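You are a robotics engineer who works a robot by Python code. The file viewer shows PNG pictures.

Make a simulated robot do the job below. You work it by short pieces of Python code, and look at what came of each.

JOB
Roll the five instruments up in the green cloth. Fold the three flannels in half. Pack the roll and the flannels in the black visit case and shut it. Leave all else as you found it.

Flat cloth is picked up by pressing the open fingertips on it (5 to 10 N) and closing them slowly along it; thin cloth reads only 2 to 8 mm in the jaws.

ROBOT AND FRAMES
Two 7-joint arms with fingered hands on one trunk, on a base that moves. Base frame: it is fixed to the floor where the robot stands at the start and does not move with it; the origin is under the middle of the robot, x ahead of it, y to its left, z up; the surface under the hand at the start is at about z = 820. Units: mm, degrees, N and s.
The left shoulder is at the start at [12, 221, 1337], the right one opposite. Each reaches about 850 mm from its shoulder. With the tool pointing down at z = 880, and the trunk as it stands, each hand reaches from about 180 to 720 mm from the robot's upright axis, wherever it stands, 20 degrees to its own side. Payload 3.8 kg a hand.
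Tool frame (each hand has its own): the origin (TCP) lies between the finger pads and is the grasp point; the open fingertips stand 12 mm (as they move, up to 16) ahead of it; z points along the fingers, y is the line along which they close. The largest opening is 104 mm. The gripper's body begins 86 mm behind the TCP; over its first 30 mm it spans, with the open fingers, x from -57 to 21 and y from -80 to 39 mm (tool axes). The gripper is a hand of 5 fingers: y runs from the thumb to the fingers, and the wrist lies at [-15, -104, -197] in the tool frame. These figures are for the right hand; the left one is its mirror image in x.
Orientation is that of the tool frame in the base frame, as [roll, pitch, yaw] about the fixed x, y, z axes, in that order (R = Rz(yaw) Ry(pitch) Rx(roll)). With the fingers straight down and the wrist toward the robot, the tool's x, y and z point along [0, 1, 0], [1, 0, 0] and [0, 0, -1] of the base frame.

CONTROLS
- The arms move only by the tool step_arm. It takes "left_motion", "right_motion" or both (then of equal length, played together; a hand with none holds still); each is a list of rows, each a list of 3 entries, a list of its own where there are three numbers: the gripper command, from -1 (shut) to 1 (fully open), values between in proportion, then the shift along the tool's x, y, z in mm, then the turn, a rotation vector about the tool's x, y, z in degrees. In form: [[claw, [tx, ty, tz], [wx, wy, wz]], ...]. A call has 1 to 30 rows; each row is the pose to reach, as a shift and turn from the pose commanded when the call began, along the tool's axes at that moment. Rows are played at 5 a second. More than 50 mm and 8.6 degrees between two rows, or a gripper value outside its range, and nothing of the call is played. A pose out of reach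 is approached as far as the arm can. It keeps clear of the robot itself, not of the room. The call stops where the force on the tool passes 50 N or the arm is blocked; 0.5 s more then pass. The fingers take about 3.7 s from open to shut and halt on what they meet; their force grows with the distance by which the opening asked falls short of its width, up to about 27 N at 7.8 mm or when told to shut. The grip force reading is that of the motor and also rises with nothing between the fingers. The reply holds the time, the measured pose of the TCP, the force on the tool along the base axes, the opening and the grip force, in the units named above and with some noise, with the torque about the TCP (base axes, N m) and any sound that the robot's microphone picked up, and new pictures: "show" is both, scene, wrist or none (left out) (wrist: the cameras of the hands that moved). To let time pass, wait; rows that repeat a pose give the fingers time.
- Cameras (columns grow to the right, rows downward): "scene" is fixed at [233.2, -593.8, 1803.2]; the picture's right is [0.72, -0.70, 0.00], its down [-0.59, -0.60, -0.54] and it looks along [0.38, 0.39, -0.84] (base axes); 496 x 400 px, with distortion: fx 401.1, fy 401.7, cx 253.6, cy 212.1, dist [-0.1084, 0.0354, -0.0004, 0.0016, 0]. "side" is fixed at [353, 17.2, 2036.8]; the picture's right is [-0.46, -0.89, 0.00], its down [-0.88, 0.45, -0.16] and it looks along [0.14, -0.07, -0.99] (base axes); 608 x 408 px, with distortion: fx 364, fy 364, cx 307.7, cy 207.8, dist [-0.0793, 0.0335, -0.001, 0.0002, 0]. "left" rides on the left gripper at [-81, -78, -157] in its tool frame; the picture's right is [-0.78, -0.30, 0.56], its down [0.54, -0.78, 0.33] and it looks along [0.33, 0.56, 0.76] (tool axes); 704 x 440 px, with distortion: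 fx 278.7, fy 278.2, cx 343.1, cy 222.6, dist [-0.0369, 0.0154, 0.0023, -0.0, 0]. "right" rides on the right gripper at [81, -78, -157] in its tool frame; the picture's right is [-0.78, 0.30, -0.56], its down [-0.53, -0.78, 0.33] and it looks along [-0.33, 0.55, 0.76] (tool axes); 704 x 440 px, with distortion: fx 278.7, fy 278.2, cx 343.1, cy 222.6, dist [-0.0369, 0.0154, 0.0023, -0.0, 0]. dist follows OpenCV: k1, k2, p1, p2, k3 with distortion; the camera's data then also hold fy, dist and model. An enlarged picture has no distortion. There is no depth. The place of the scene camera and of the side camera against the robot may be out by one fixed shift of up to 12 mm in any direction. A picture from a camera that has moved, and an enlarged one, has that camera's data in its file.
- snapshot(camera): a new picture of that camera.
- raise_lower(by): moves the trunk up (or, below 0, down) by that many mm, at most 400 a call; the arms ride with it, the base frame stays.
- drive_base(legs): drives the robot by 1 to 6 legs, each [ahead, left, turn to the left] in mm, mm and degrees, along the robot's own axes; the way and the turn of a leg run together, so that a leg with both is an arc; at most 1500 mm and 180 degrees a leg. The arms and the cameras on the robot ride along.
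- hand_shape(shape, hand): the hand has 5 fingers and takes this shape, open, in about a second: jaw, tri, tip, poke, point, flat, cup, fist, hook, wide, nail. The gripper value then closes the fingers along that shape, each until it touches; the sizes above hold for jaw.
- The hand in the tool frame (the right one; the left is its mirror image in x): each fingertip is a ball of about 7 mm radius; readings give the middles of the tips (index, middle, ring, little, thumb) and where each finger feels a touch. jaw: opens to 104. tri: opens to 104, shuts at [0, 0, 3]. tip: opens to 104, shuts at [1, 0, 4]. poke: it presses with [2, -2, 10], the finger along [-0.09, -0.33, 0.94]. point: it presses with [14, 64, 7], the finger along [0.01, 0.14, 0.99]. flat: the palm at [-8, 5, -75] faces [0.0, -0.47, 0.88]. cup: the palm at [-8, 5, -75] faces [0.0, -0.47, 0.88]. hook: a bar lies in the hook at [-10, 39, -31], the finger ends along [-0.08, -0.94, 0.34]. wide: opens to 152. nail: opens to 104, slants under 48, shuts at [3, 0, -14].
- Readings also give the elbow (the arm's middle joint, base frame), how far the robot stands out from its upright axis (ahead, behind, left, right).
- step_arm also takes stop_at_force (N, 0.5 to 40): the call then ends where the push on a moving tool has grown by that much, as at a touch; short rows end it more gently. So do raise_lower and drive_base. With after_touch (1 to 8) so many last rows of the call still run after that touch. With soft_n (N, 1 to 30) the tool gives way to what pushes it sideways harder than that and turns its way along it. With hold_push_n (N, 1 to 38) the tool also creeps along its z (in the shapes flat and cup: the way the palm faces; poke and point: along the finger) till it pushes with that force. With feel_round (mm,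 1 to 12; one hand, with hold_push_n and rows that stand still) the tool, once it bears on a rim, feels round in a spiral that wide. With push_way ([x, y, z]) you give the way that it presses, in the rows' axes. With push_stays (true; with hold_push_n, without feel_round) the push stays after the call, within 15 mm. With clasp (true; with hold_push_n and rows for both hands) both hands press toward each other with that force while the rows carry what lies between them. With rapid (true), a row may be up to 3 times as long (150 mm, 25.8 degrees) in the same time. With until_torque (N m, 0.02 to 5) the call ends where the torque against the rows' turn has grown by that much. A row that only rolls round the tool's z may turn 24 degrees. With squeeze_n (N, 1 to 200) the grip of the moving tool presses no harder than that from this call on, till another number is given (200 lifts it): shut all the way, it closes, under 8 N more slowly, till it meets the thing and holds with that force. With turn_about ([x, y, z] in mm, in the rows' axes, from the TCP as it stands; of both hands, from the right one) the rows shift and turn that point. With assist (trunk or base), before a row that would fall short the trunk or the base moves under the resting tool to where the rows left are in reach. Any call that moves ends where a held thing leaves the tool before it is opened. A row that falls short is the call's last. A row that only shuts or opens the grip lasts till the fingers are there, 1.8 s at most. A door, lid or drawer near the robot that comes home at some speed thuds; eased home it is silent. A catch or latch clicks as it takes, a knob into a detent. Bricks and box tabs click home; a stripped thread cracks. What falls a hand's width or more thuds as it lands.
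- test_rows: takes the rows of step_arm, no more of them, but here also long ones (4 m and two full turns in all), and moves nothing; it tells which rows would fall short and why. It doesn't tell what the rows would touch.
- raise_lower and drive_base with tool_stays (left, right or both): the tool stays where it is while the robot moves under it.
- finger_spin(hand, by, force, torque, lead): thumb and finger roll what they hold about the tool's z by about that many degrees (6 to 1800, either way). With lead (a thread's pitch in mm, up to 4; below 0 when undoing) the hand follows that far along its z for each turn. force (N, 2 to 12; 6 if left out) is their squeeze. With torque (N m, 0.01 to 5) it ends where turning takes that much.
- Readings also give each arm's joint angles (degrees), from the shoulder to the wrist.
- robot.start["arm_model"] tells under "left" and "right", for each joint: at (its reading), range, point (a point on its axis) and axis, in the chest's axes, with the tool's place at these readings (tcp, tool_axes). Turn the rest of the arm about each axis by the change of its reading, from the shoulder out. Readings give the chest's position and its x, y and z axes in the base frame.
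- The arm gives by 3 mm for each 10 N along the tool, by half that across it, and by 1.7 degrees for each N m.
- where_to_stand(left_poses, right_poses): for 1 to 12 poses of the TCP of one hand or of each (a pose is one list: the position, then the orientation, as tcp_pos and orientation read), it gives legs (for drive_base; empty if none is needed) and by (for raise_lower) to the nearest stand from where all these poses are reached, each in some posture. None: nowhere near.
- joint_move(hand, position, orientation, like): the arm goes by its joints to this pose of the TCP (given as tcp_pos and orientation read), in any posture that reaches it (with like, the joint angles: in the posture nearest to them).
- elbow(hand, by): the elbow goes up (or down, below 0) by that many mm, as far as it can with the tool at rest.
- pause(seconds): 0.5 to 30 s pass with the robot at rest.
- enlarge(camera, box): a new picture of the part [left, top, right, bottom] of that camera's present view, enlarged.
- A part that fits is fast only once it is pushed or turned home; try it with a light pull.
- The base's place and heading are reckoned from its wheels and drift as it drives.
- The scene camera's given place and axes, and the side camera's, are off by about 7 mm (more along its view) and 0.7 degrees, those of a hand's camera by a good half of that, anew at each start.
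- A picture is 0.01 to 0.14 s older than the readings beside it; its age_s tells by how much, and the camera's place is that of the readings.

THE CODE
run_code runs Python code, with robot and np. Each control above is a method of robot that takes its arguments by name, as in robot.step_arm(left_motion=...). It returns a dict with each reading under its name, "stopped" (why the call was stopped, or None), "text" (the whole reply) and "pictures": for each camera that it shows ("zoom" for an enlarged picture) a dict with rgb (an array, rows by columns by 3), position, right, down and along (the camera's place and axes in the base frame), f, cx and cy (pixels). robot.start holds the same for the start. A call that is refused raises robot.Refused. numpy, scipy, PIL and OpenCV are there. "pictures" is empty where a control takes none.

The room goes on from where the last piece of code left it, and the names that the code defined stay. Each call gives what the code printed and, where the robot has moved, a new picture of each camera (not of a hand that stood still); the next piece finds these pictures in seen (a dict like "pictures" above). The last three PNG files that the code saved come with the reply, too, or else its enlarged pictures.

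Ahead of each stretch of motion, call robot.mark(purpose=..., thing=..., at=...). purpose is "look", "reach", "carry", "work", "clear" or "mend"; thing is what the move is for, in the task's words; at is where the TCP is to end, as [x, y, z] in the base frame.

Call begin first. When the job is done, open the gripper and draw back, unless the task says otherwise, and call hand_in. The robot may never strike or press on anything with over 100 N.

Request:
begin()

```text
The code runs in /workdir/runs/start0.
t: 0.0
left_tcp_pos: [531.7, -40.4, 1051.0]
left_orientation: [180.0, 0.0, 90.3]
left_contact_force: [0.0, 0.0, 0.0]
left_torque: [0.0, 0.0, 0.0]
left_finger_gap: 103.6
left_finger_force: 0.1
left_shape: jaw
left_fingertips: [[-5.9, 58.6, 3.1], [11.4, 58.4, 4.0], [27.8, 59.4, -1.0], [43.0, 56.7, -19.2], [0.4, -58.5, 2.2]]
left_joint angles: [63.3, 14.0, -71.9, 87.1, 29.0, -83.6, 66.4]
left_elbow: [274.8, 264.0, 1213.1]
right_tcp_pos: [398.8, -467.7, 919.6]
right_orientation: [-179.6, 0.0, 90.3]
right_contact_force: [0.0, 0.0, 0.0]
right_torque: [0.0, 0.0, 0.0]
right_finger_gap: 103.6
right_finger_force: 0.1
right_shape: jaw
right_fingertips: [[6.6, 57.5, 3.2], [-11.2, 58.3, 3.9], [-28.4, 58.8, 0.3], [-42.9, 57.2, -19.6], [0.1, -58.8, 1.0]]
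right_joint angles: [-32.2, 88.8, -4.2, 100.2, 58.6, -19.6, 31.5]
right_elbow: [33.2, -513.1, 1314.2]
trunk travel left (down, up): [-406.0, 50.0]
robot x, y, heading: [2.7, 0.5, 0.0]
stands out: [610.0, 320.0, 330.0, 570.0]
chest position: [-27.6, -0.2, 1336.7]
chest axes: [[1.0, 0.0, -0.0078], [0.0, 1.0, 0.0001], [0.0078, -0.0001, 1.0]]
at 0 s; pictures: scene, right, left, side
```

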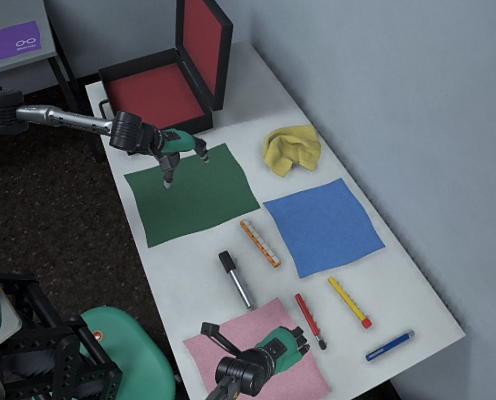

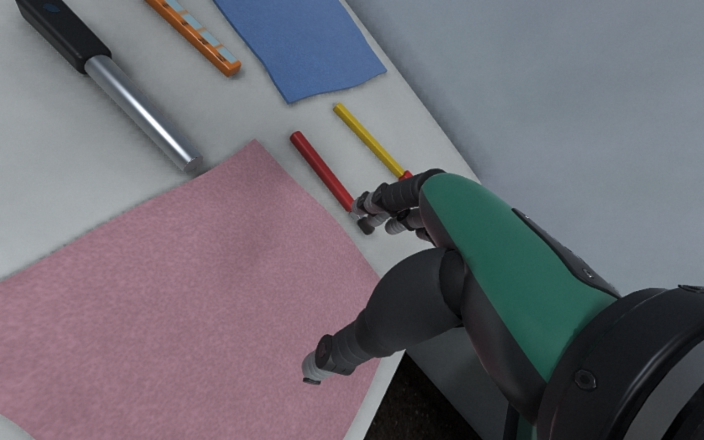

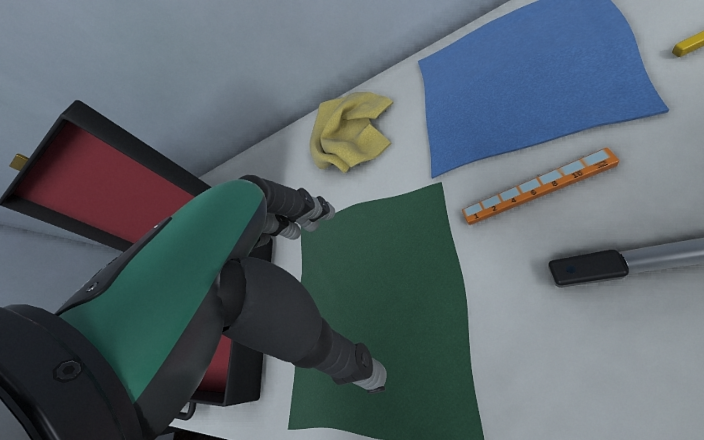

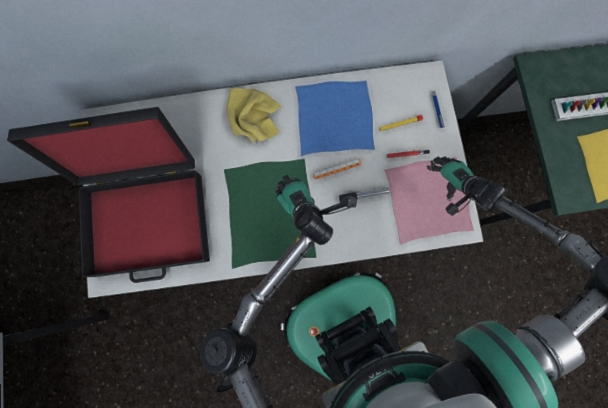

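```python
import cv2, json
from PIL import Image
print(robot.start.keys())
for k,v in robot.start['pictures'].items():
    print(k,{a:(b if a!='rgb' else b.shape) for a,b in v.items()})
print(robot.start['arm_model'])
r=robot.enlarge(camera='side',box=[200,50,500,280])
z1=r['pictures']['zoom']; print({a:(b if a!='rgb' else b.shape) for a,b in z1.items()})
r=robot.enlarge(camera='side',box=[0,90,240,310])
z2=r['pictures']['zoom']
r=robot.enlarge(camera='scene',box=[70,0,300,200])
z3=r['pictures']['zoom']
```

```text
dict_keys(['stopped', 'text', 't', 'left_tcp_pos', 'left_orientation', 'left_contact_force', 'left_torque', 'left_finger_gap', 'left_finger_force', 'left_shape', 'left_fingertips', 'left_joint angles', 'left_elbow', 'right_tcp_pos', 'right_orientation', 'right_contact_force', 'right_torque', 'right_finger_gap', 'right_finger_force', 'right_shape', 'right_fingertips', 'right_joint angles', 'right_elbow', 'trunk travel left (down, up)', 'robot x, y, heading', 'stands out', 'chest position', 'chest axes', 'pictures', 'arm_model'])
scene {'position': array([ 233.2, -593.8, 1803.2]), 'right': array([ 0.7174, -0.6967,  0.    ]), 'down': array([-0.5853, -0.6027, -0.5423]), 'along': array([ 0.3778,  0.389 , -0.8402]), 'f': 401.1, 'cx': 253.6, 'cy': 212.1, 'fy': 401.7, 'dist': array([-0.1084,  0.0354, -0.0004,  0.0016,  0.    ]), 'model': 'radial', 'age_s': 0.031, 'rgb': (400, 496, 3)}
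right {'position': array([ 321.2, -387.3, 1077.5]), 'right': array([ 0.3032, -0.7753,  0.5541]), 'down': array([-0.7768, -0.5378, -0.3274]), 'along': array([ 0.5518, -0.3312, -0.7654]), 'f': 278.7, 'cx': 343.1, 'cy': 222.6, 'fy': 278.2, 'dist': array([-0.0369,  0.0154,  0.0023, -0.    ,  0.    ]), 'model': 'radial', 'age_s': 0.044, 'rgb': (440, 704, 3)}
left {'position': array([ 453.5, -121.7, 1207.9]), 'right': array([-0.2926, -0.7777, -0.5565]), 'down': array([-0.7792,  0.5312, -0.3327]), 'along': array([ 0.5543,  0.3363, -0.7614]), 'f': 278.7, 'cx': 343.1, 'cy': 222.6, 'fy': 278.2, 'dist': array([-0.0369,  0.0154,  0.0023, -0.    ,  0.    ]), 'model': 'radial', 'age_s': 0.035, 'rgb': (440, 704, 3)}
side {'position': array([ 353. ,   17.2, 2036.8]), 'right': array([-0.4574, -0.8893,  0.    ]), 'down': array([-0.8776,  0.4514, -0.1615]), 'along': array([ 0.1436, -0.0738, -0.9869]), 'f': 364.0, 'cx': 307.7, 'cy': 207.8, 'fy': 364.0, 'dist': array([-0.0793,  0.0335, -0.001 ,  0.0002,  0.    ]), 'model': 'radial', 'age_s': 0.04, 'rgb': (408, 608, 3)}
{'left': {'at': [63.33, 13.95, -71.88, 87.14, 29.04, -83.59, 66.45], 'range': [[-66.0, 170.0], [-23.0, 147.0], [-147.0, 147.0], [2.0, 144.0], [-164.0, 164.0], [-115.0, 115.0], [-172.0, 172.0]], 'point': [[39.8, 152.3, 0.2], [39.8, 221.3, 0.2], [115.8, 242.4, -37.9], [303.2, 264.4, -121.7], [369.0, 177.4, -118.8], [455.4, -25.3, -84.6], [488.8, -25.2, -128.3]], 'axis': [[0.0, -1.0, 0.0001], [0.4487, 0.0001, 0.8937], [-0.8673, -0.241, 0.4355], [-0.3594, -0.302, -0.883], [-0.3872, 0.9092, -0.1534], [-0.7263, -0.4032, -0.5567], [-0.6076, -0.002, 0.7942]], 'slides': [False, False, False, False, False, False, False], 'tcp': [561.3, -40.0, -281.0], 'tool_axes': [[-0.0044, 1.0, -0.0008], [1.0, 0.0044, 0.0073], [0.0073, -0.0008, -1.0]]},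 'right': {'at': [-32.15, 88.77, -4.16, 100.25, 58.65, -19.64, 31.48], 'range': [[-66.0, 170.0], [-23.0, 147.0], [-147.0, 147.0], [2.0, 144.0], [-164.0, 164.0], [-115.0, 115.0], [-172.0, 172.0]], 'point': [[39.8, -151.9, 0.3], [39.8, -220.9, 0.3], [38.8, -308.5, -1.3], [60.3, -512.8, -22.5], [147.6, -523.1, -86.9], [325.0, -483.1, -216.1], [358.1, -483.0, -260.1]], 'axis': [[0.0, -1.0, 0.0001], [-0.8467, 0.0001, 0.532], [-0.0114, -0.9998, -0.018], [0.5919, -0.0213, 0.8058], [0.7951, 0.1793, -0.5793], [0.4208, -0.851, 0.3142], [0.6021, 0.0029, -0.7984]], 'slides': [False, False, False, False, False, False, False], 'tcp': [429.4, -467.6, -413.3], 'tool_axes': [[-0.0045, 1.0, 0.0003], [1.0, 0.0045, 0.0004], [0.0004, 0.0003, -1.0]]}}
{'position': array([ 353. ,   17.2, 2036.8]), 'right': array([-0.4574, -0.8893,  0.    ]), 'down': array([-0.8776,  0.4514, -0.1615]), 'along': array([ 0.1436, -0.0738, -0.9869]), 'f': 630.4, 'cx': 227.3, 'cy': 281.3, 'age_s': 0.04, 'rgb': (410, 608, 3)}
at 0 s; pictures: 002_zoom.png, 003_zoom.png, 004_zoom.png
```

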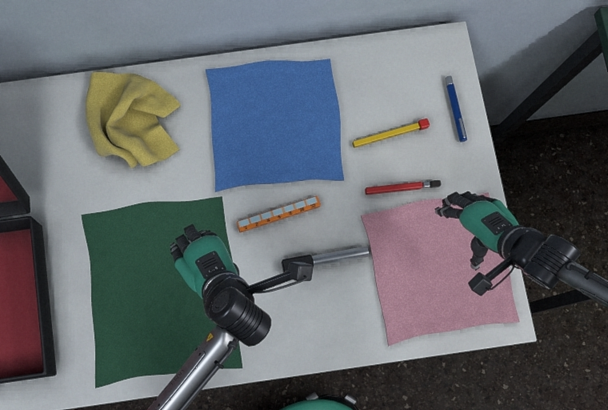

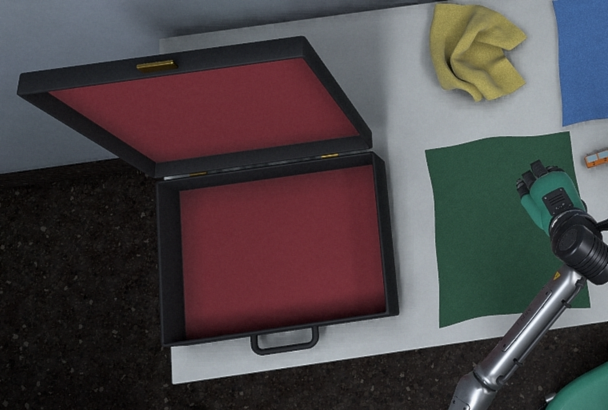

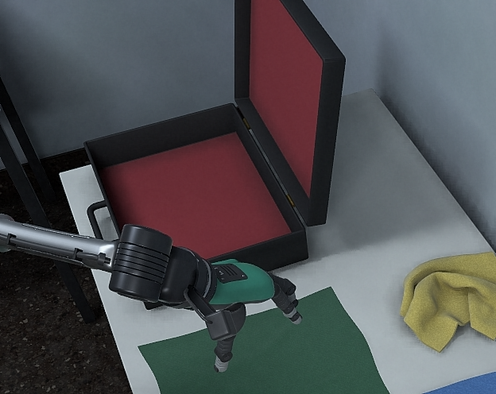

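```python
from scipy.spatial.transform import Rotation as Rot
from PIL import ImageDraw
def Kd(p):
    K=np.array([[p['f'],0,p['cx']],[0,p.get('fy',p['f']),p['cy']],[0,0,1.]])
    d=np.array(p.get('dist',np.zeros(5)),float)
    return K,d
def Rc(p): return np.array([p['right'],p['down'],p['along']],float)
def ray(p,u,v):
    K,d=Kd(p)
    x=cv2.undistortPointsIter(np.array([[[u,v]]],float),K,d,None,None,(3,50,1e-9))[0,0]
    r=Rc(p).T@np.array([x[0],x[1],1]); return r/np.linalg.norm(r)
def px(p,u,v,z=820):
    r=ray(p,u,v); o=np.array(p['position'],float); return o+r*(z-o[2])/r[2]
def proj(p,P):
    P=np.atleast_2d(np.array(P,float)); K,d=Kd(p)
    c=(P-np.array(p['position']))@Rc(p).T
    x=c[:,0]/c[:,2]; y=c[:,1]/c[:,2]; r2=x*x+y*y
    k=1+d[0]*r2+d[1]*r2*r2
    xd=x*k+2*d[2]*x*y+d[3]*(r2+2*x*x); yd=y*k+d[2]*(r2+2*y*y)+2*d[3]*x*y
    uv=np.stack([K[0,0]*xd+K[0,2],K[1,1]*yd+K[1,2]],1)
    uv[c[:,2]<=1]=-1e4
    return uv
def tri(obs):
    A=np.zeros((3,3));b=np.zeros(3)
    for p,u,v in obs:
        r=ray(p,u,v);M=np.eye(3)-np.outer(r,r);A+=M;b+=M@np.array(p['position'])
    X=np.linalg.solve(A,b)
    return X.round(1),[float(np.linalg.norm(proj(p,X)[0]-[u,v]).round(1)) for p,u,v in obs]
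def ortho(p,xr,yr,z=820,s=1.0,grid=50,name=None):
    # up = +x, left = +y
    xs=np.arange(xr[1],xr[0],-1/s); ys=np.arange(yr[1],yr[0],-1/s)
    Y,X=np.meshgrid(ys,xs)
    uv=proj(p,np.stack([X.ravel(),Y.ravel(),np.full(X.size,z)],1)).astype(np.float32)
    im=cv2.remap(np.ascontiguousarray(p['rgb']),uv[:,0].reshape(X.shape),uv[:,1].reshape(X.shape),cv2.INTER_CUBIC)
    I=Image.fromarray(im); D=ImageDraw.Draw(I,'RGBA')
    if grid:
        for x in range(int(np.ceil(xr[0]/grid))*grid,int(xr[1])+1,grid):
            D.line([(0,(xr[1]-x)*s),(I.width,(xr[1]-x)*s)],fill=(255,255,0,60)); D.text((2,(xr[1]-x)*s),str(x),fill=(255,255,0,255))
        for y in range(int(np.ceil(yr[0]/grid))*grid,int(yr[1])+1,grid):
            D.line([((yr[1]-y)*s,0),((yr[1]-y)*s,I.height)],fill=(255,255,0,60)); D.text(((yr[1]-y)*s+2,2),str(y),fill=(255,255,0,255))
    if name: I.save(name)
    return I
P0=robot.start['pictures']
ortho(P0['side'],(100,1300),(-750,800),s=0.8,grid=100,name='o1.png')
ortho(P0['scene'],(100,1300),(-750,800),s=0.8,grid=100,name='o2.png')
ortho(P0['left'],(100,1300),(-750,800),s=0.8,grid=100,name='o3.png')
```

```text
at 0 s; pictures: o1.png, o2.png, o3.png
```

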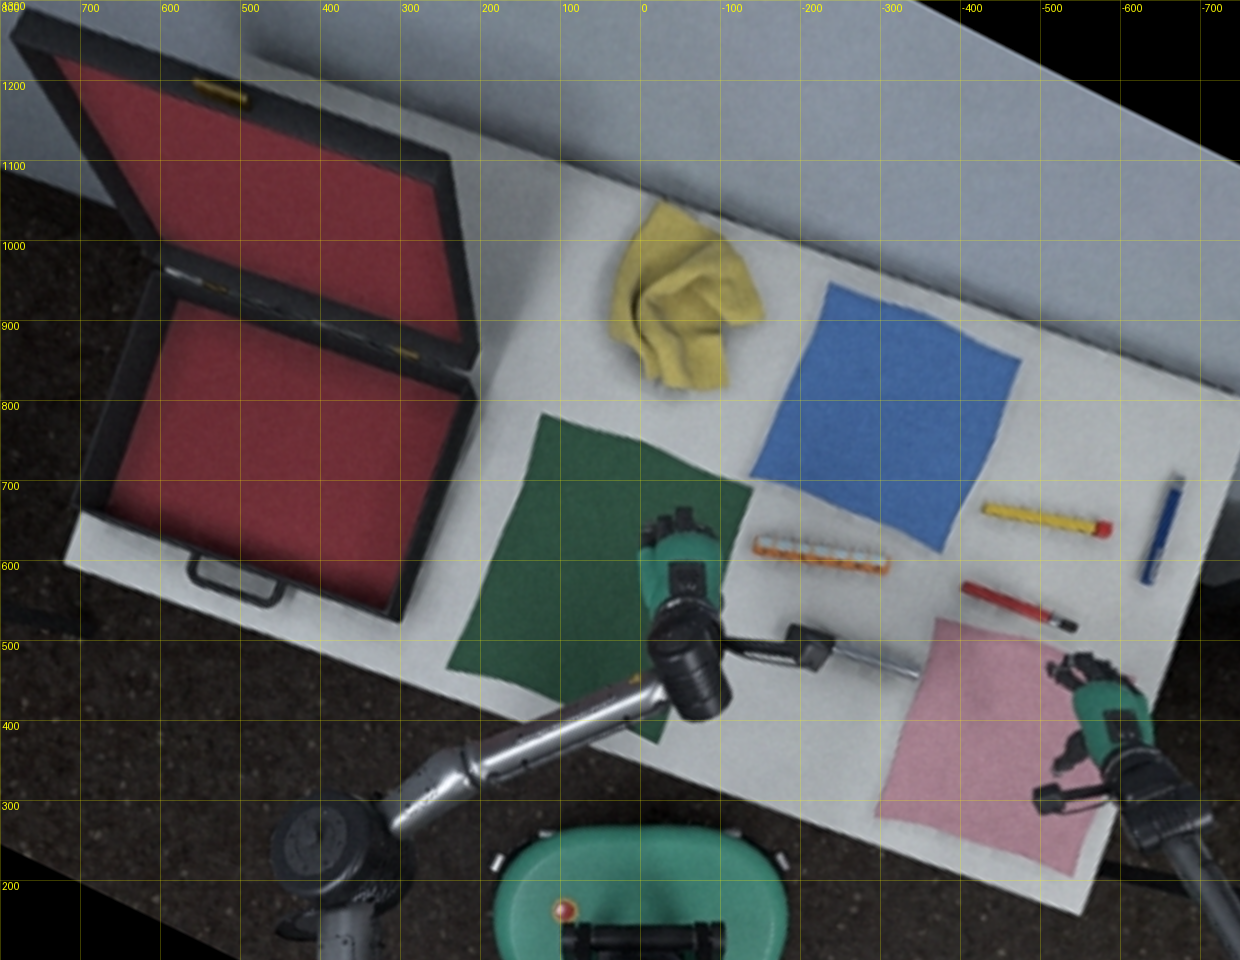

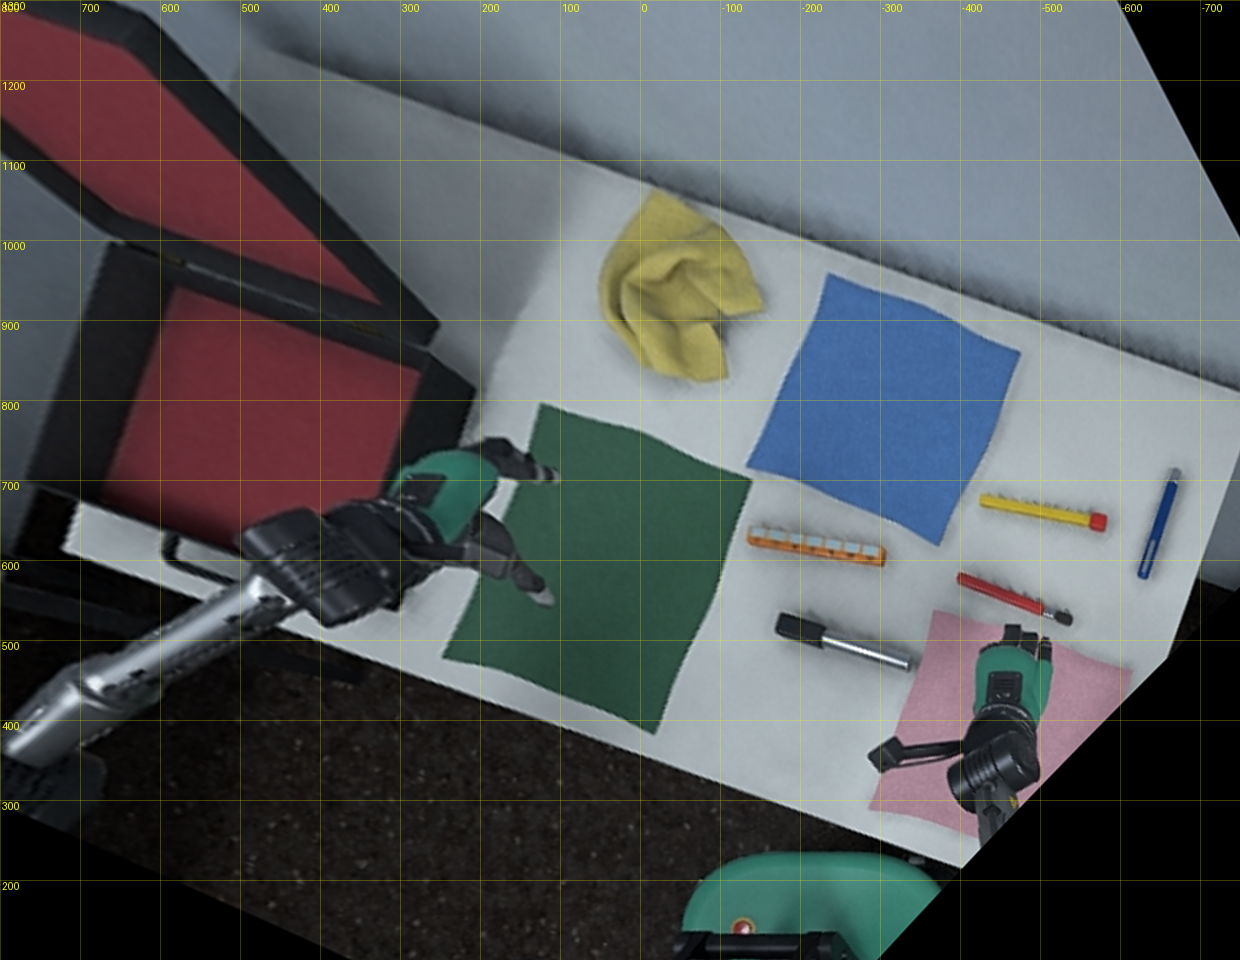

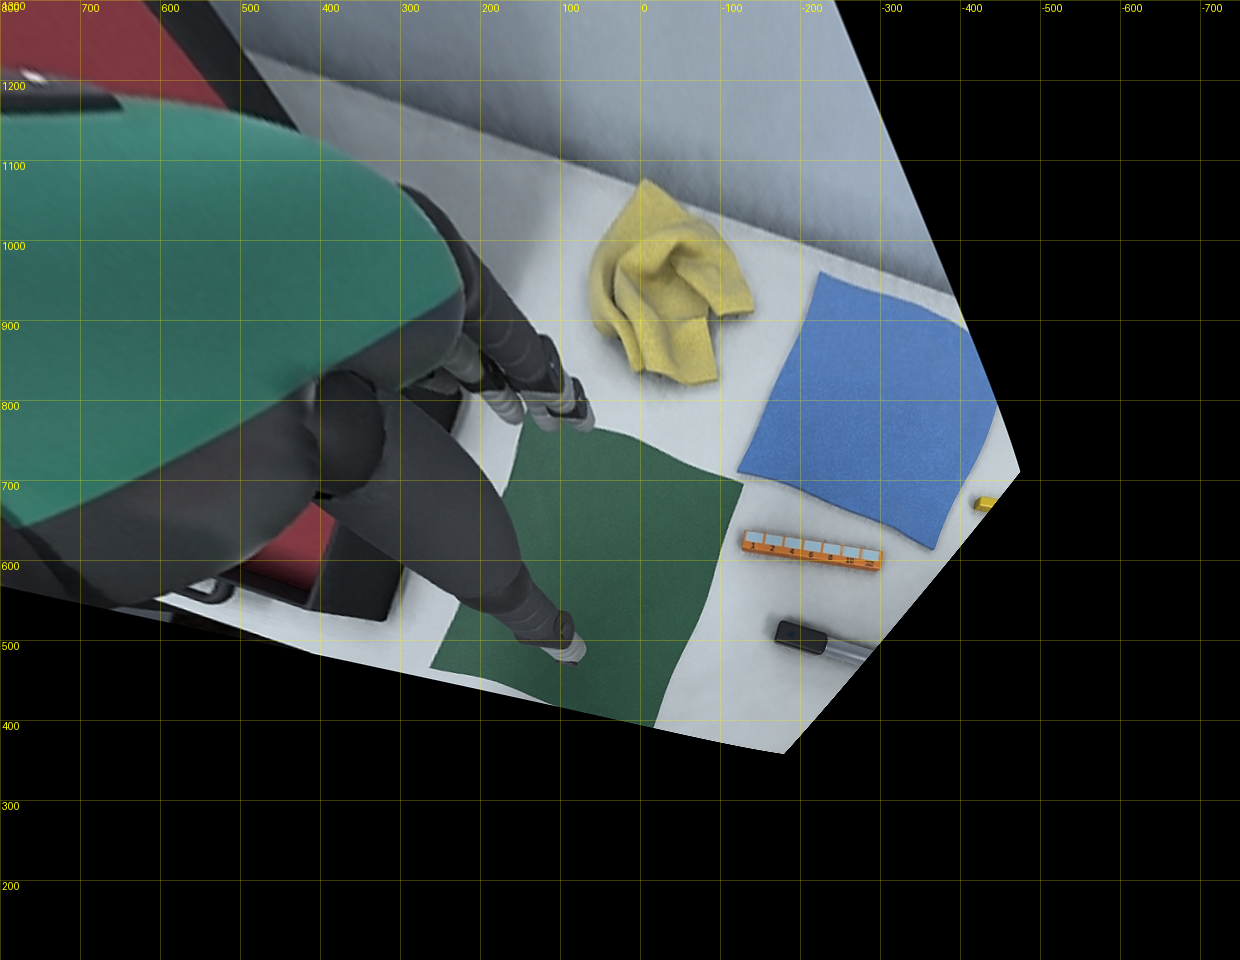

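```python
zl1=robot.enlarge(camera='left',box=[290,70,420,190])['pictures']['zoom']
zl2=robot.enlarge(camera='left',box=[450,130,704,310])['pictures']['zoom']
zs1=robot.enlarge(camera='scene',box=[200,210,430,390])['pictures']['zoom']
```

```text
at 0 s; pictures: 005_zoom.png, 006_zoom.png, 007_zoom.png
```

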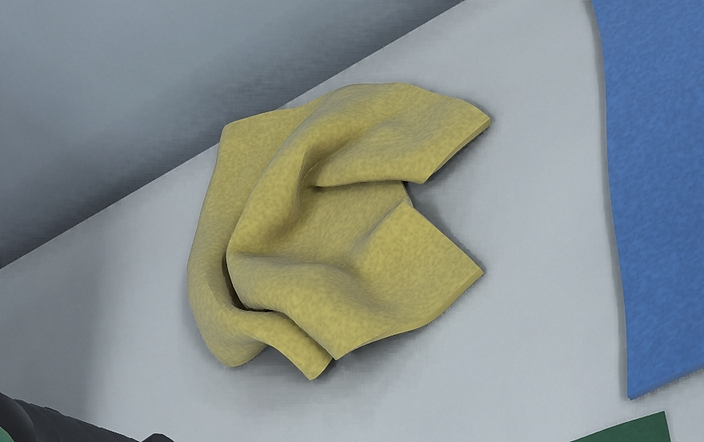

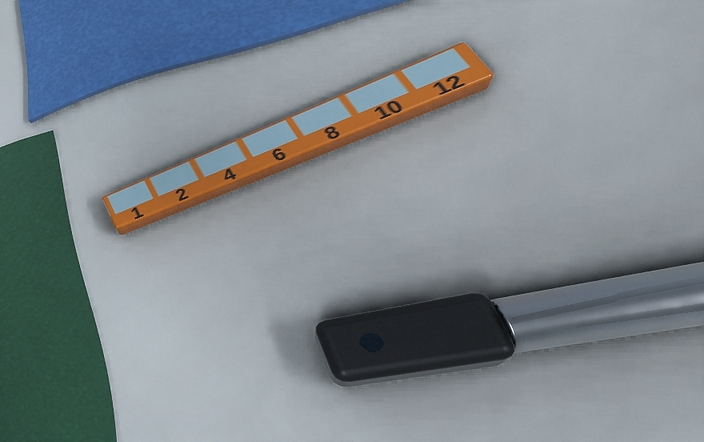

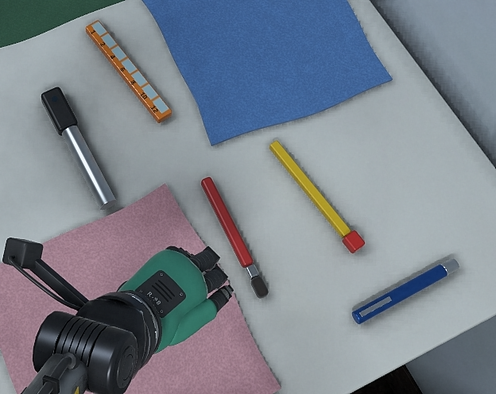

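```python
zr1=robot.enlarge(camera='right',box=[0,0,260,190])['pictures']['zoom']
zr2=robot.enlarge(camera='right',box=[260,80,460,250])['pictures']['zoom']
zd1=robot.enlarge(camera='side',box=[205,75,305,155])['pictures']['zoom']
```

```text
at 0 s; pictures: 008_zoom.png, 009_zoom.png, 010_zoom.png
```

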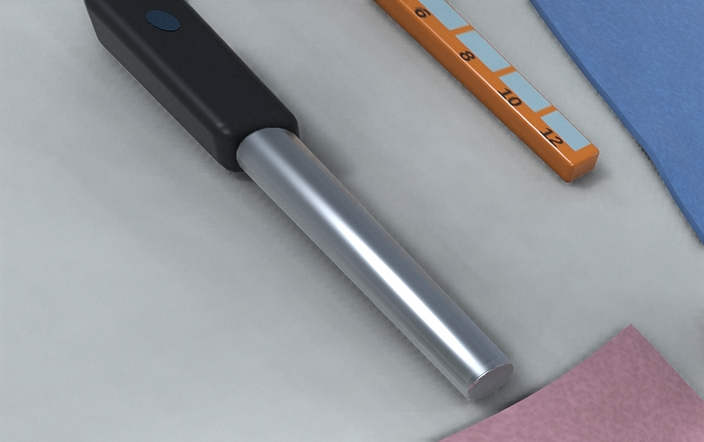

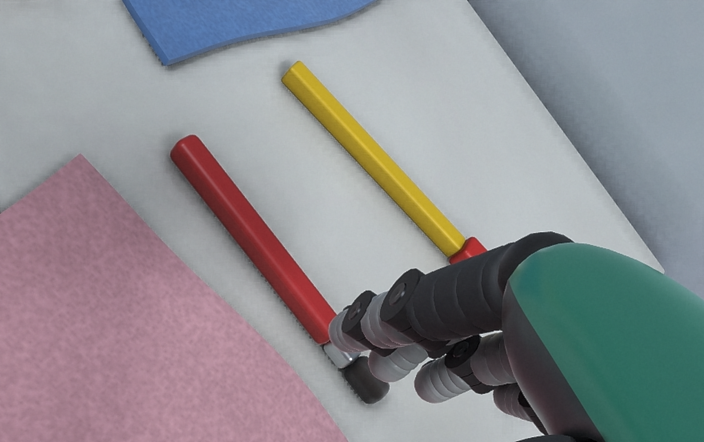

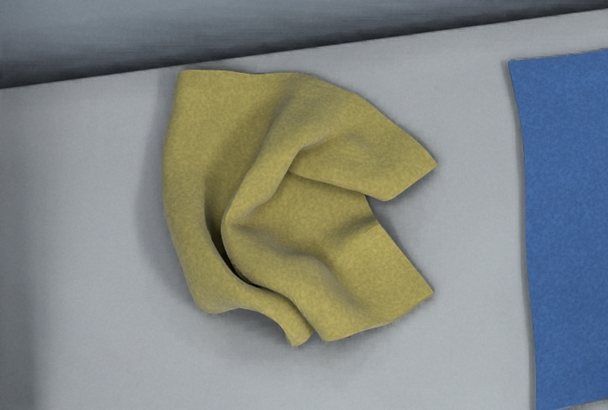

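```python
TH=np.radians(-19.0)
RT=np.array([[np.cos(TH),-np.sin(TH),0],[np.sin(TH),np.cos(TH),0],[0,0,1]])  # table->base
def B(p): return RT@np.array(p,float)
def T(p): return RT.T@np.array(p,float)
def orthoT(p,ar,br,z=820,s=1.0,grid=50,name=None,marks=None):
    xs=np.arange(ar[1],ar[0],-1/s); ys=np.arange(br[1],br[0],-1/s)
    Y,X=np.meshgrid(ys,xs)
    uv=proj(p,np.stack([X.ravel(),Y.ravel(),np.full(X.size,z)],1)@RT.T).astype(np.float32)
    im=cv2.remap(np.ascontiguousarray(p['rgb']),uv[:,0].reshape(X.shape),uv[:,1].reshape(X.shape),cv2.INTER_CUBIC)
    I=Image.fromarray(im); D=ImageDraw.Draw(I,'RGBA')
    if grid:
        for x in range(int(np.ceil(ar[0]/grid))*grid,int(ar[1])+1,grid):
            D.line([(0,(ar[1]-x)*s),(I.width,(ar[1]-x)*s)],fill=(255,255,0,70)); D.text((2,(ar[1]-x)*s),str(x),fill=(255,255,0,255))
        for y in range(int(np.ceil(br[0]/grid))*grid,int(br[1])+1,grid):
            D.line([((br[1]-y)*s,0),((br[1]-y)*s,I.height)],fill=(255,255,0,70)); D.text(((br[1]-y)*s+2,2),str(y),fill=(255,255,0,255))
    for m in (marks or []):
        u,v=(br[1]-m[1])*s,(ar[1]-m[0])*s; D.ellipse([u-3,v-3,u+3,v+3],outline=(255,0,255,255))
    if name: I.save(name)
    return I
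def zoomT(cam,ar,br,z=820,zt=None):
    p=robot.snapshot(camera=cam)['pictures'][cam]
    C=[B([a,b,zz]) for a in ar for b in br for zz in (z,zt or z)]
    uv=proj(p,C); h,w=p['rgb'].shape[:2]
    box=[int(max(0,uv[:,0].min())),int(max(0,uv[:,1].min())),int(min(w,uv[:,0].max()+1)),int(min(h,uv[:,1].max()+1))]
    return robot.enlarge(camera=cam,box=box)['pictures']['zoom']
za=zoomT('side',(480,920),(-480,130)); zb=zoomT('scene',(480,920),(-480,130))
orthoT(za,(480,920),(-480,130),z=828,s=2,name='o1.png'); orthoT(zb,(480,920),(-480,130),z=828,s=2,name='o2.png')
orthoT(P0['right'],(480,920),(-480,130),z=828,s=2,name='o3.png')
print(tri([(P0['side'],315,331),(P0['scene'],98,335)]))
```

```text
(array([ 85.8, 120. , 296.9]), [2.1, 2.6])
at 0 s; pictures: o1.png, o2.png, o3.png
```

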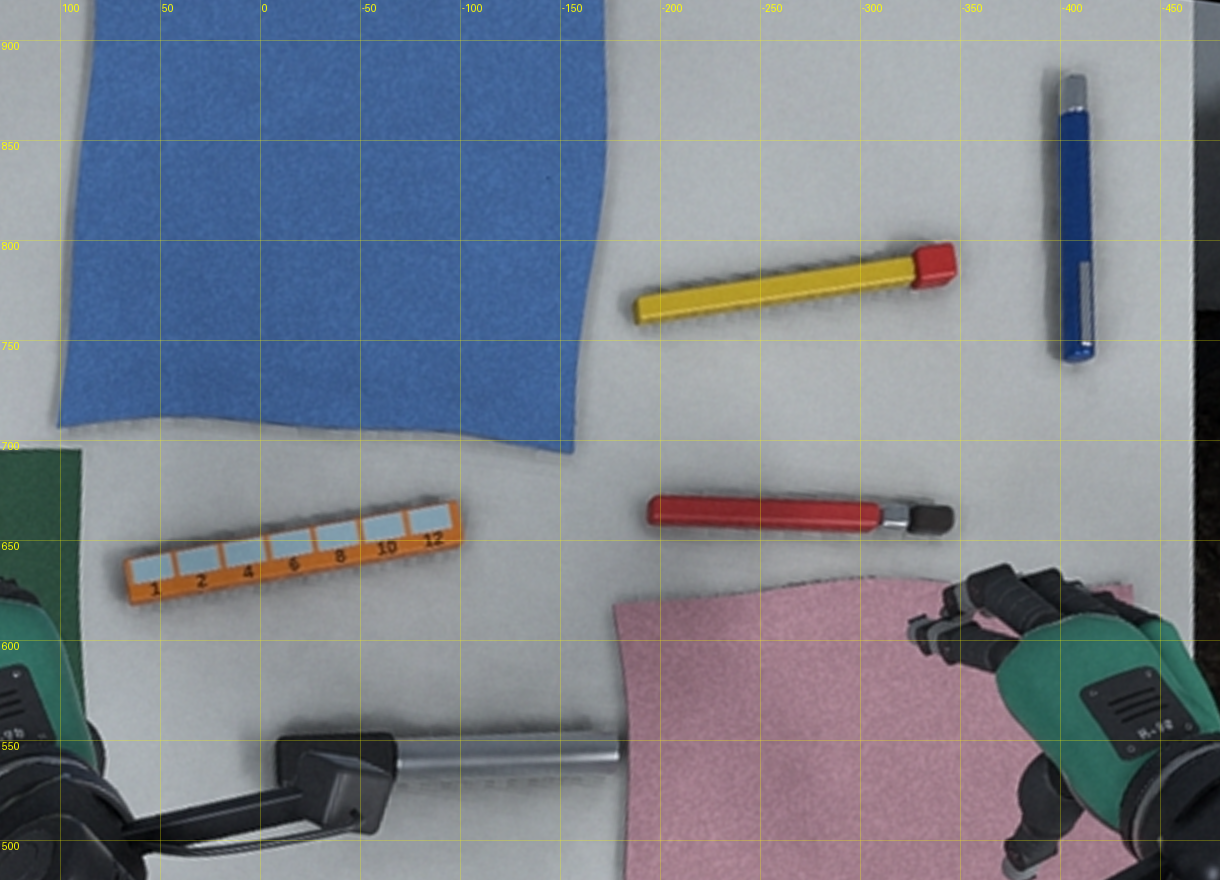

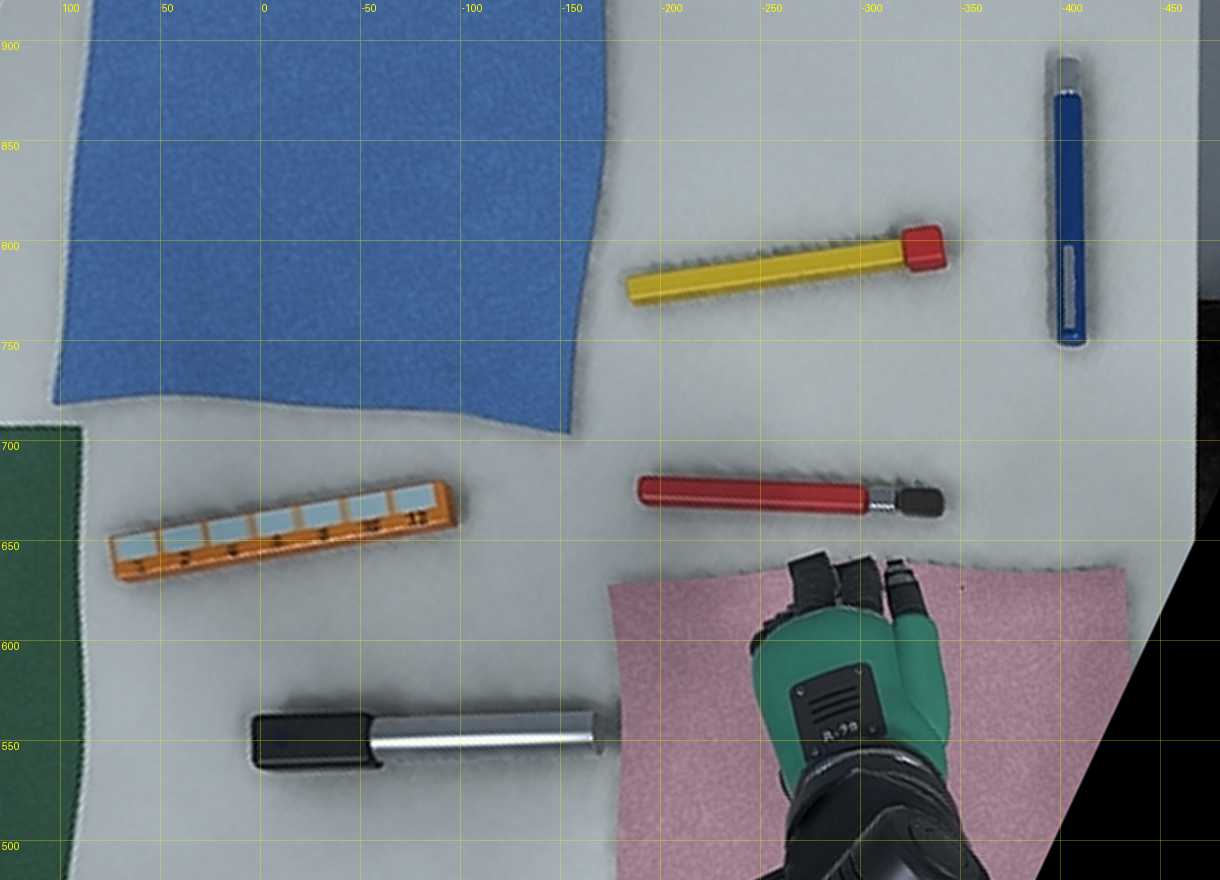

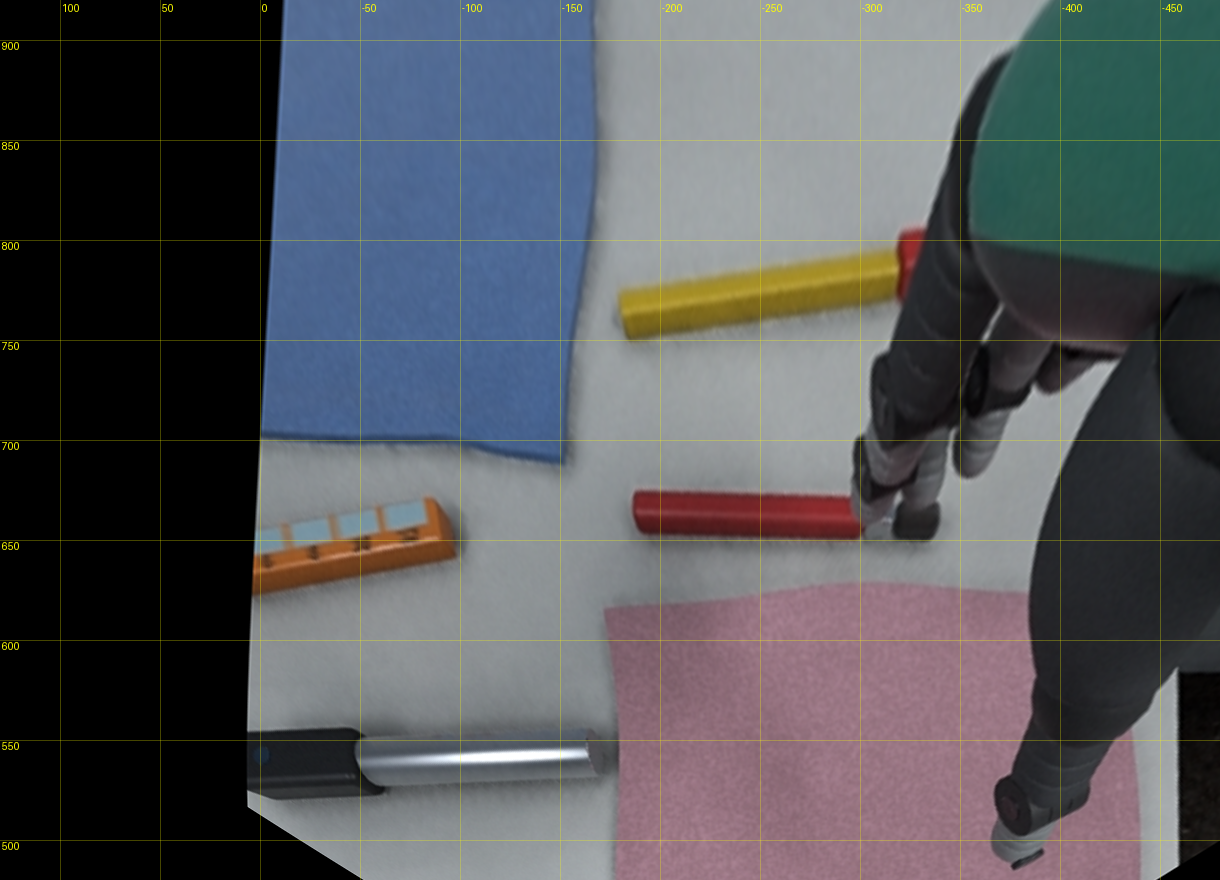

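```python
robot.enlarge(camera='side',box=[240,250,600,408]); robot.enlarge(camera='scene',box=[0,230,220,400])
R0=np.array([[0,1,0],[1,0,0],[0,0,-1.]])  # tool down, y ahead (table frame)
def Rt(yaw=0,pitch=0,roll=0):
    # table-frame tool orientation: pitch>0 -> fingers lean along +tool y (ahead); roll>0 -> fingers lean along +tool x
    return Rot.from_euler('z',yaw,degrees=True).as_matrix()@R0@Rot.from_euler('x',-pitch,degrees=True).as_matrix()@Rot.from_euler('y',roll,degrees=True).as_matrix()
def pose6(p,R): return [float(x) for x in list(B(p))+list(Rot.from_matrix(RT@R).as_euler('xyz',degrees=True))]
print(Rt(0,30,0)[:,2],Rt(0,0,30)[:,2])
def wts(L=None,Rr=None):
    kw={}
    if L: kw['left_poses']=[pose6(*x) for x in L]
    if Rr: kw['right_poses']=[pose6(*x) for x in Rr]
    r=robot.where_to_stand(**kw); print(r['text']); return r
r=wts(Rr=[([812,-406,830],Rt(90))])
r=wts(Rr=[([777,-266,830],Rt(9))])
r=wts(Rr=[([777,-266,830],Rt(9)),([664,-269,830],Rt(0)),([450,246,840],Rt(0))])
r=wts(Rr=[([812,-406,830],Rt(90)),([777,-266,830],Rt(9)),([664,-269,830],Rt(0)),([450,246,840],Rt(0))])
r=wts(Rr=[([812,-406,830],Rt(90,0,-30)),([777,-266,830],Rt(9)),([664,-269,830],Rt(0)),([450,246,840],Rt(0))])
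r=wts(Rr=[([960,-30,830],Rt(0))])
print(r.keys())
```

```text
[ 0.5        0.        -0.8660254] [ 0.         0.5       -0.8660254]
legs: [[75.0, -225.0, 0.0], [0.0, 0.0, 30.0]]
by: -200.0
legs: [[75.0, -75.0, 0.0]]
by: -200.0
legs: [[75.0, 0.0, 0.0]]
by: -300.0
legs: [[0.0, -225.0, 0.0], [0.0, 0.0, 30.0]]
by: -300.0
legs: [[75.0, -75.0, 0.0]]
by: -300.0
legs: [[150.0, -75.0, 0.0], [0.0, 0.0, 30.0]]
by: -200.0
dict_keys(['stopped', 'text', 'legs', 'by', 'pictures'])
at 0 s; pictures: scene, side, 015_zoom.png, 016_zoom.png
```

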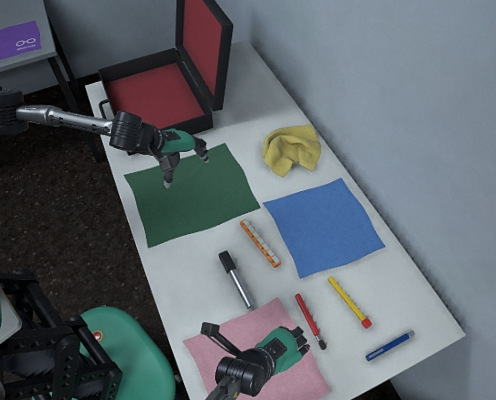

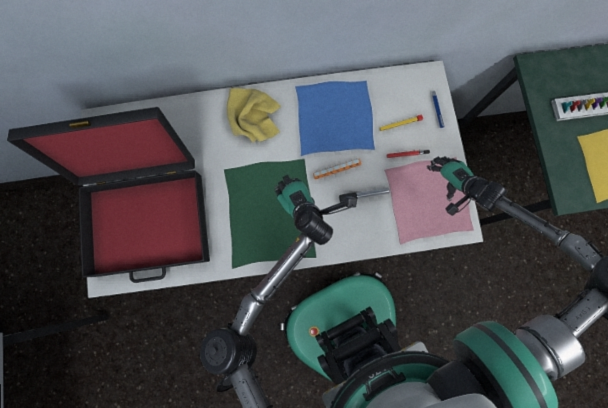

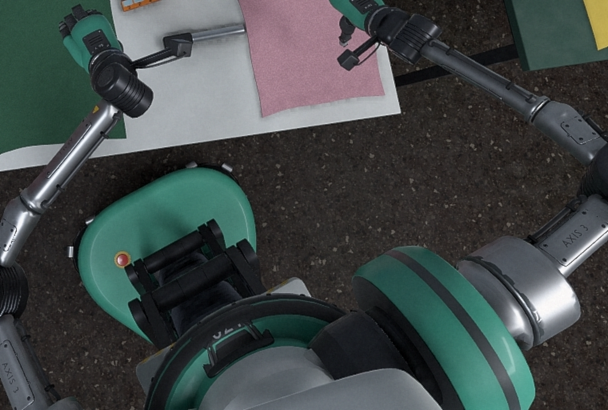

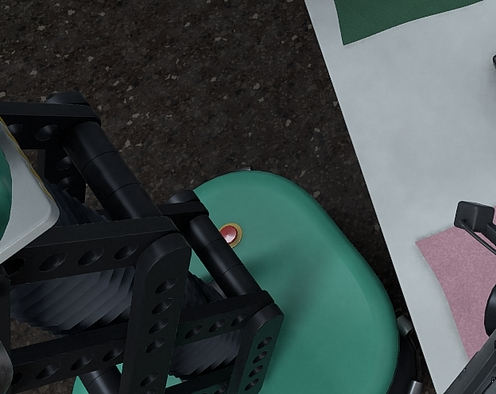

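```python
zk1=robot.enlarge(camera='side',box=[240,250,600,408])['pictures']['zoom']; zk2=robot.enlarge(camera='scene',box=[0,230,220,400])['pictures']['zoom']
for a,b in [((140,305),(68,100)),((240,252),(165,240)),((135,275),(182,200)),((212,226),(268,310))]:
    print(tri([(zk1,*a),(zk2,*b)]))
# case
def TT(obs):
    X,e=tri(obs); return T(X).round(0),e
print('lid top right outer',TT([(z2,304,37),(z3,345,60)]))
print('lid top right inner',TT([(z2,303,58),(z3,324,60)]))
print('lid bottom right',TT([(z2,371,135),(z3,326,224)]))
print('box back right top',TT([(z2,376,152),(z3,303,231)]))
print('box back left top',TT([(z2,157,182),(z3,234,103)]))
print('box front left top',TT([(z2,163,346),(z3,83,143)]))
print('box back right bottom',TT([(z2,385,162),(z3,309,259)]))
print('floor back left',TT([(z2,180,191),(z3,236,132)]))
print('floor front left',TT([(z2,186,338),(z3,102,170)]))
print('hinge r',TT([(z2,330,156),(z3,291,200)]),'hinge l',TT([(z2,198,174),(z3,247,122)]))
print('table FL',TT([(z2,173,384),(z3,60,173)]),'table BL',TT([(z2,160,40),(z3,372,89)]))
print('green FL',TT([(z2,440,327),(z3,138,347)]),'green BL',TT([(z2,425,151),(z3,330,287)]))
r=robot.test_rows(right_motion=[[1,[50,50,0],[0,0,0]],[1,[50,400,0],[0,0,0]]]); print(r)
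```

```text
(array([ 92.9,  95.9, 905. ]), [2.8, 4.9])
(array([  87.1, -114.1,  883.2]), [3.6, 6.9])
(array([ 80.6,  99. , 544.1]), [4.6, 7.8])
(array([  89.3, -122.7,  531.7]), [2.6, 4.7])
lid top right outer (array([ 787.,  453., 1175.]), [4.7, 4.6])
lid top right inner (array([ 754.,  455., 1182.]), [5.9, 5.7])
lid bottom right (array([733., 455., 884.]), [5.5, 5.8])
box back right top (array([692., 445., 895.]), [3.1, 3.3])
box back left top (array([701., 849., 884.]), [5.5, 5.0])
box front left top (array([402., 846., 891.]), [4.7, 4.4])
box back right bottom (array([696., 450., 820.]), [4.3, 4.6])
floor back left (array([694., 843., 824.]), [4.4, 4.1])
floor front left (array([416., 845., 824.]), [5.1, 4.9])
hinge r (array([700., 530., 891.]), [4.5, 4.6]) hinge l (array([702., 770., 892.]), [5.2, 4.9])
table FL (array([337., 873., 823.]), [5.8, 5.6]) table BL (array([1017.,  879.,  807.]), [4.4, 4.0])
green FL (array([366., 378., 829.]), [3.7, 4.3]) green BL (array([704., 371., 822.]), [3.6, 4.0])
{'stopped': None, 'text': 'right hand would fall short: row 2 (row 2: the arm is stretched; short by 141.0 mm and 0.0 degrees; no clear posture reaches the last pose from here; it does with the base 100.0 mm ahead and 0.0 to the left and the trunk moved by -300.0; with assist the robot looks for a place from which the rows are in reach)\nright fingertips at the last pose, as now bent (base frame): [[856.0, -410.0, 914.0], [857.0, -427.0, 913.0], [858.0, -444.0, 917.0], [856.0, -459.0, 936.0], [739.0, -416.0, 915.0]]', 'right hand would fall short': 'row 2 (row 2: the arm is stretched; short by 141.0 mm and 0.0 degrees; no clear posture reaches the last pose from here; it does with the base 100.0 mm ahead and 0.0 to the left and the trunk moved by -300.0; with assist the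 robot looks for a place from which the rows are in reach)', 'right fingertips at the last pose, as now bent (base frame)': [[856.0, -410.0, 914.0], [857.0, -427.0, 913.0], [858.0, -444.0, 917.0], [856.0, -459.0, 936.0], [739.0, -416.0, 915.0]], 'pictures': {}}
at 0 s; pictures: scene, side, 024_zoom.png, 025_zoom.png
```

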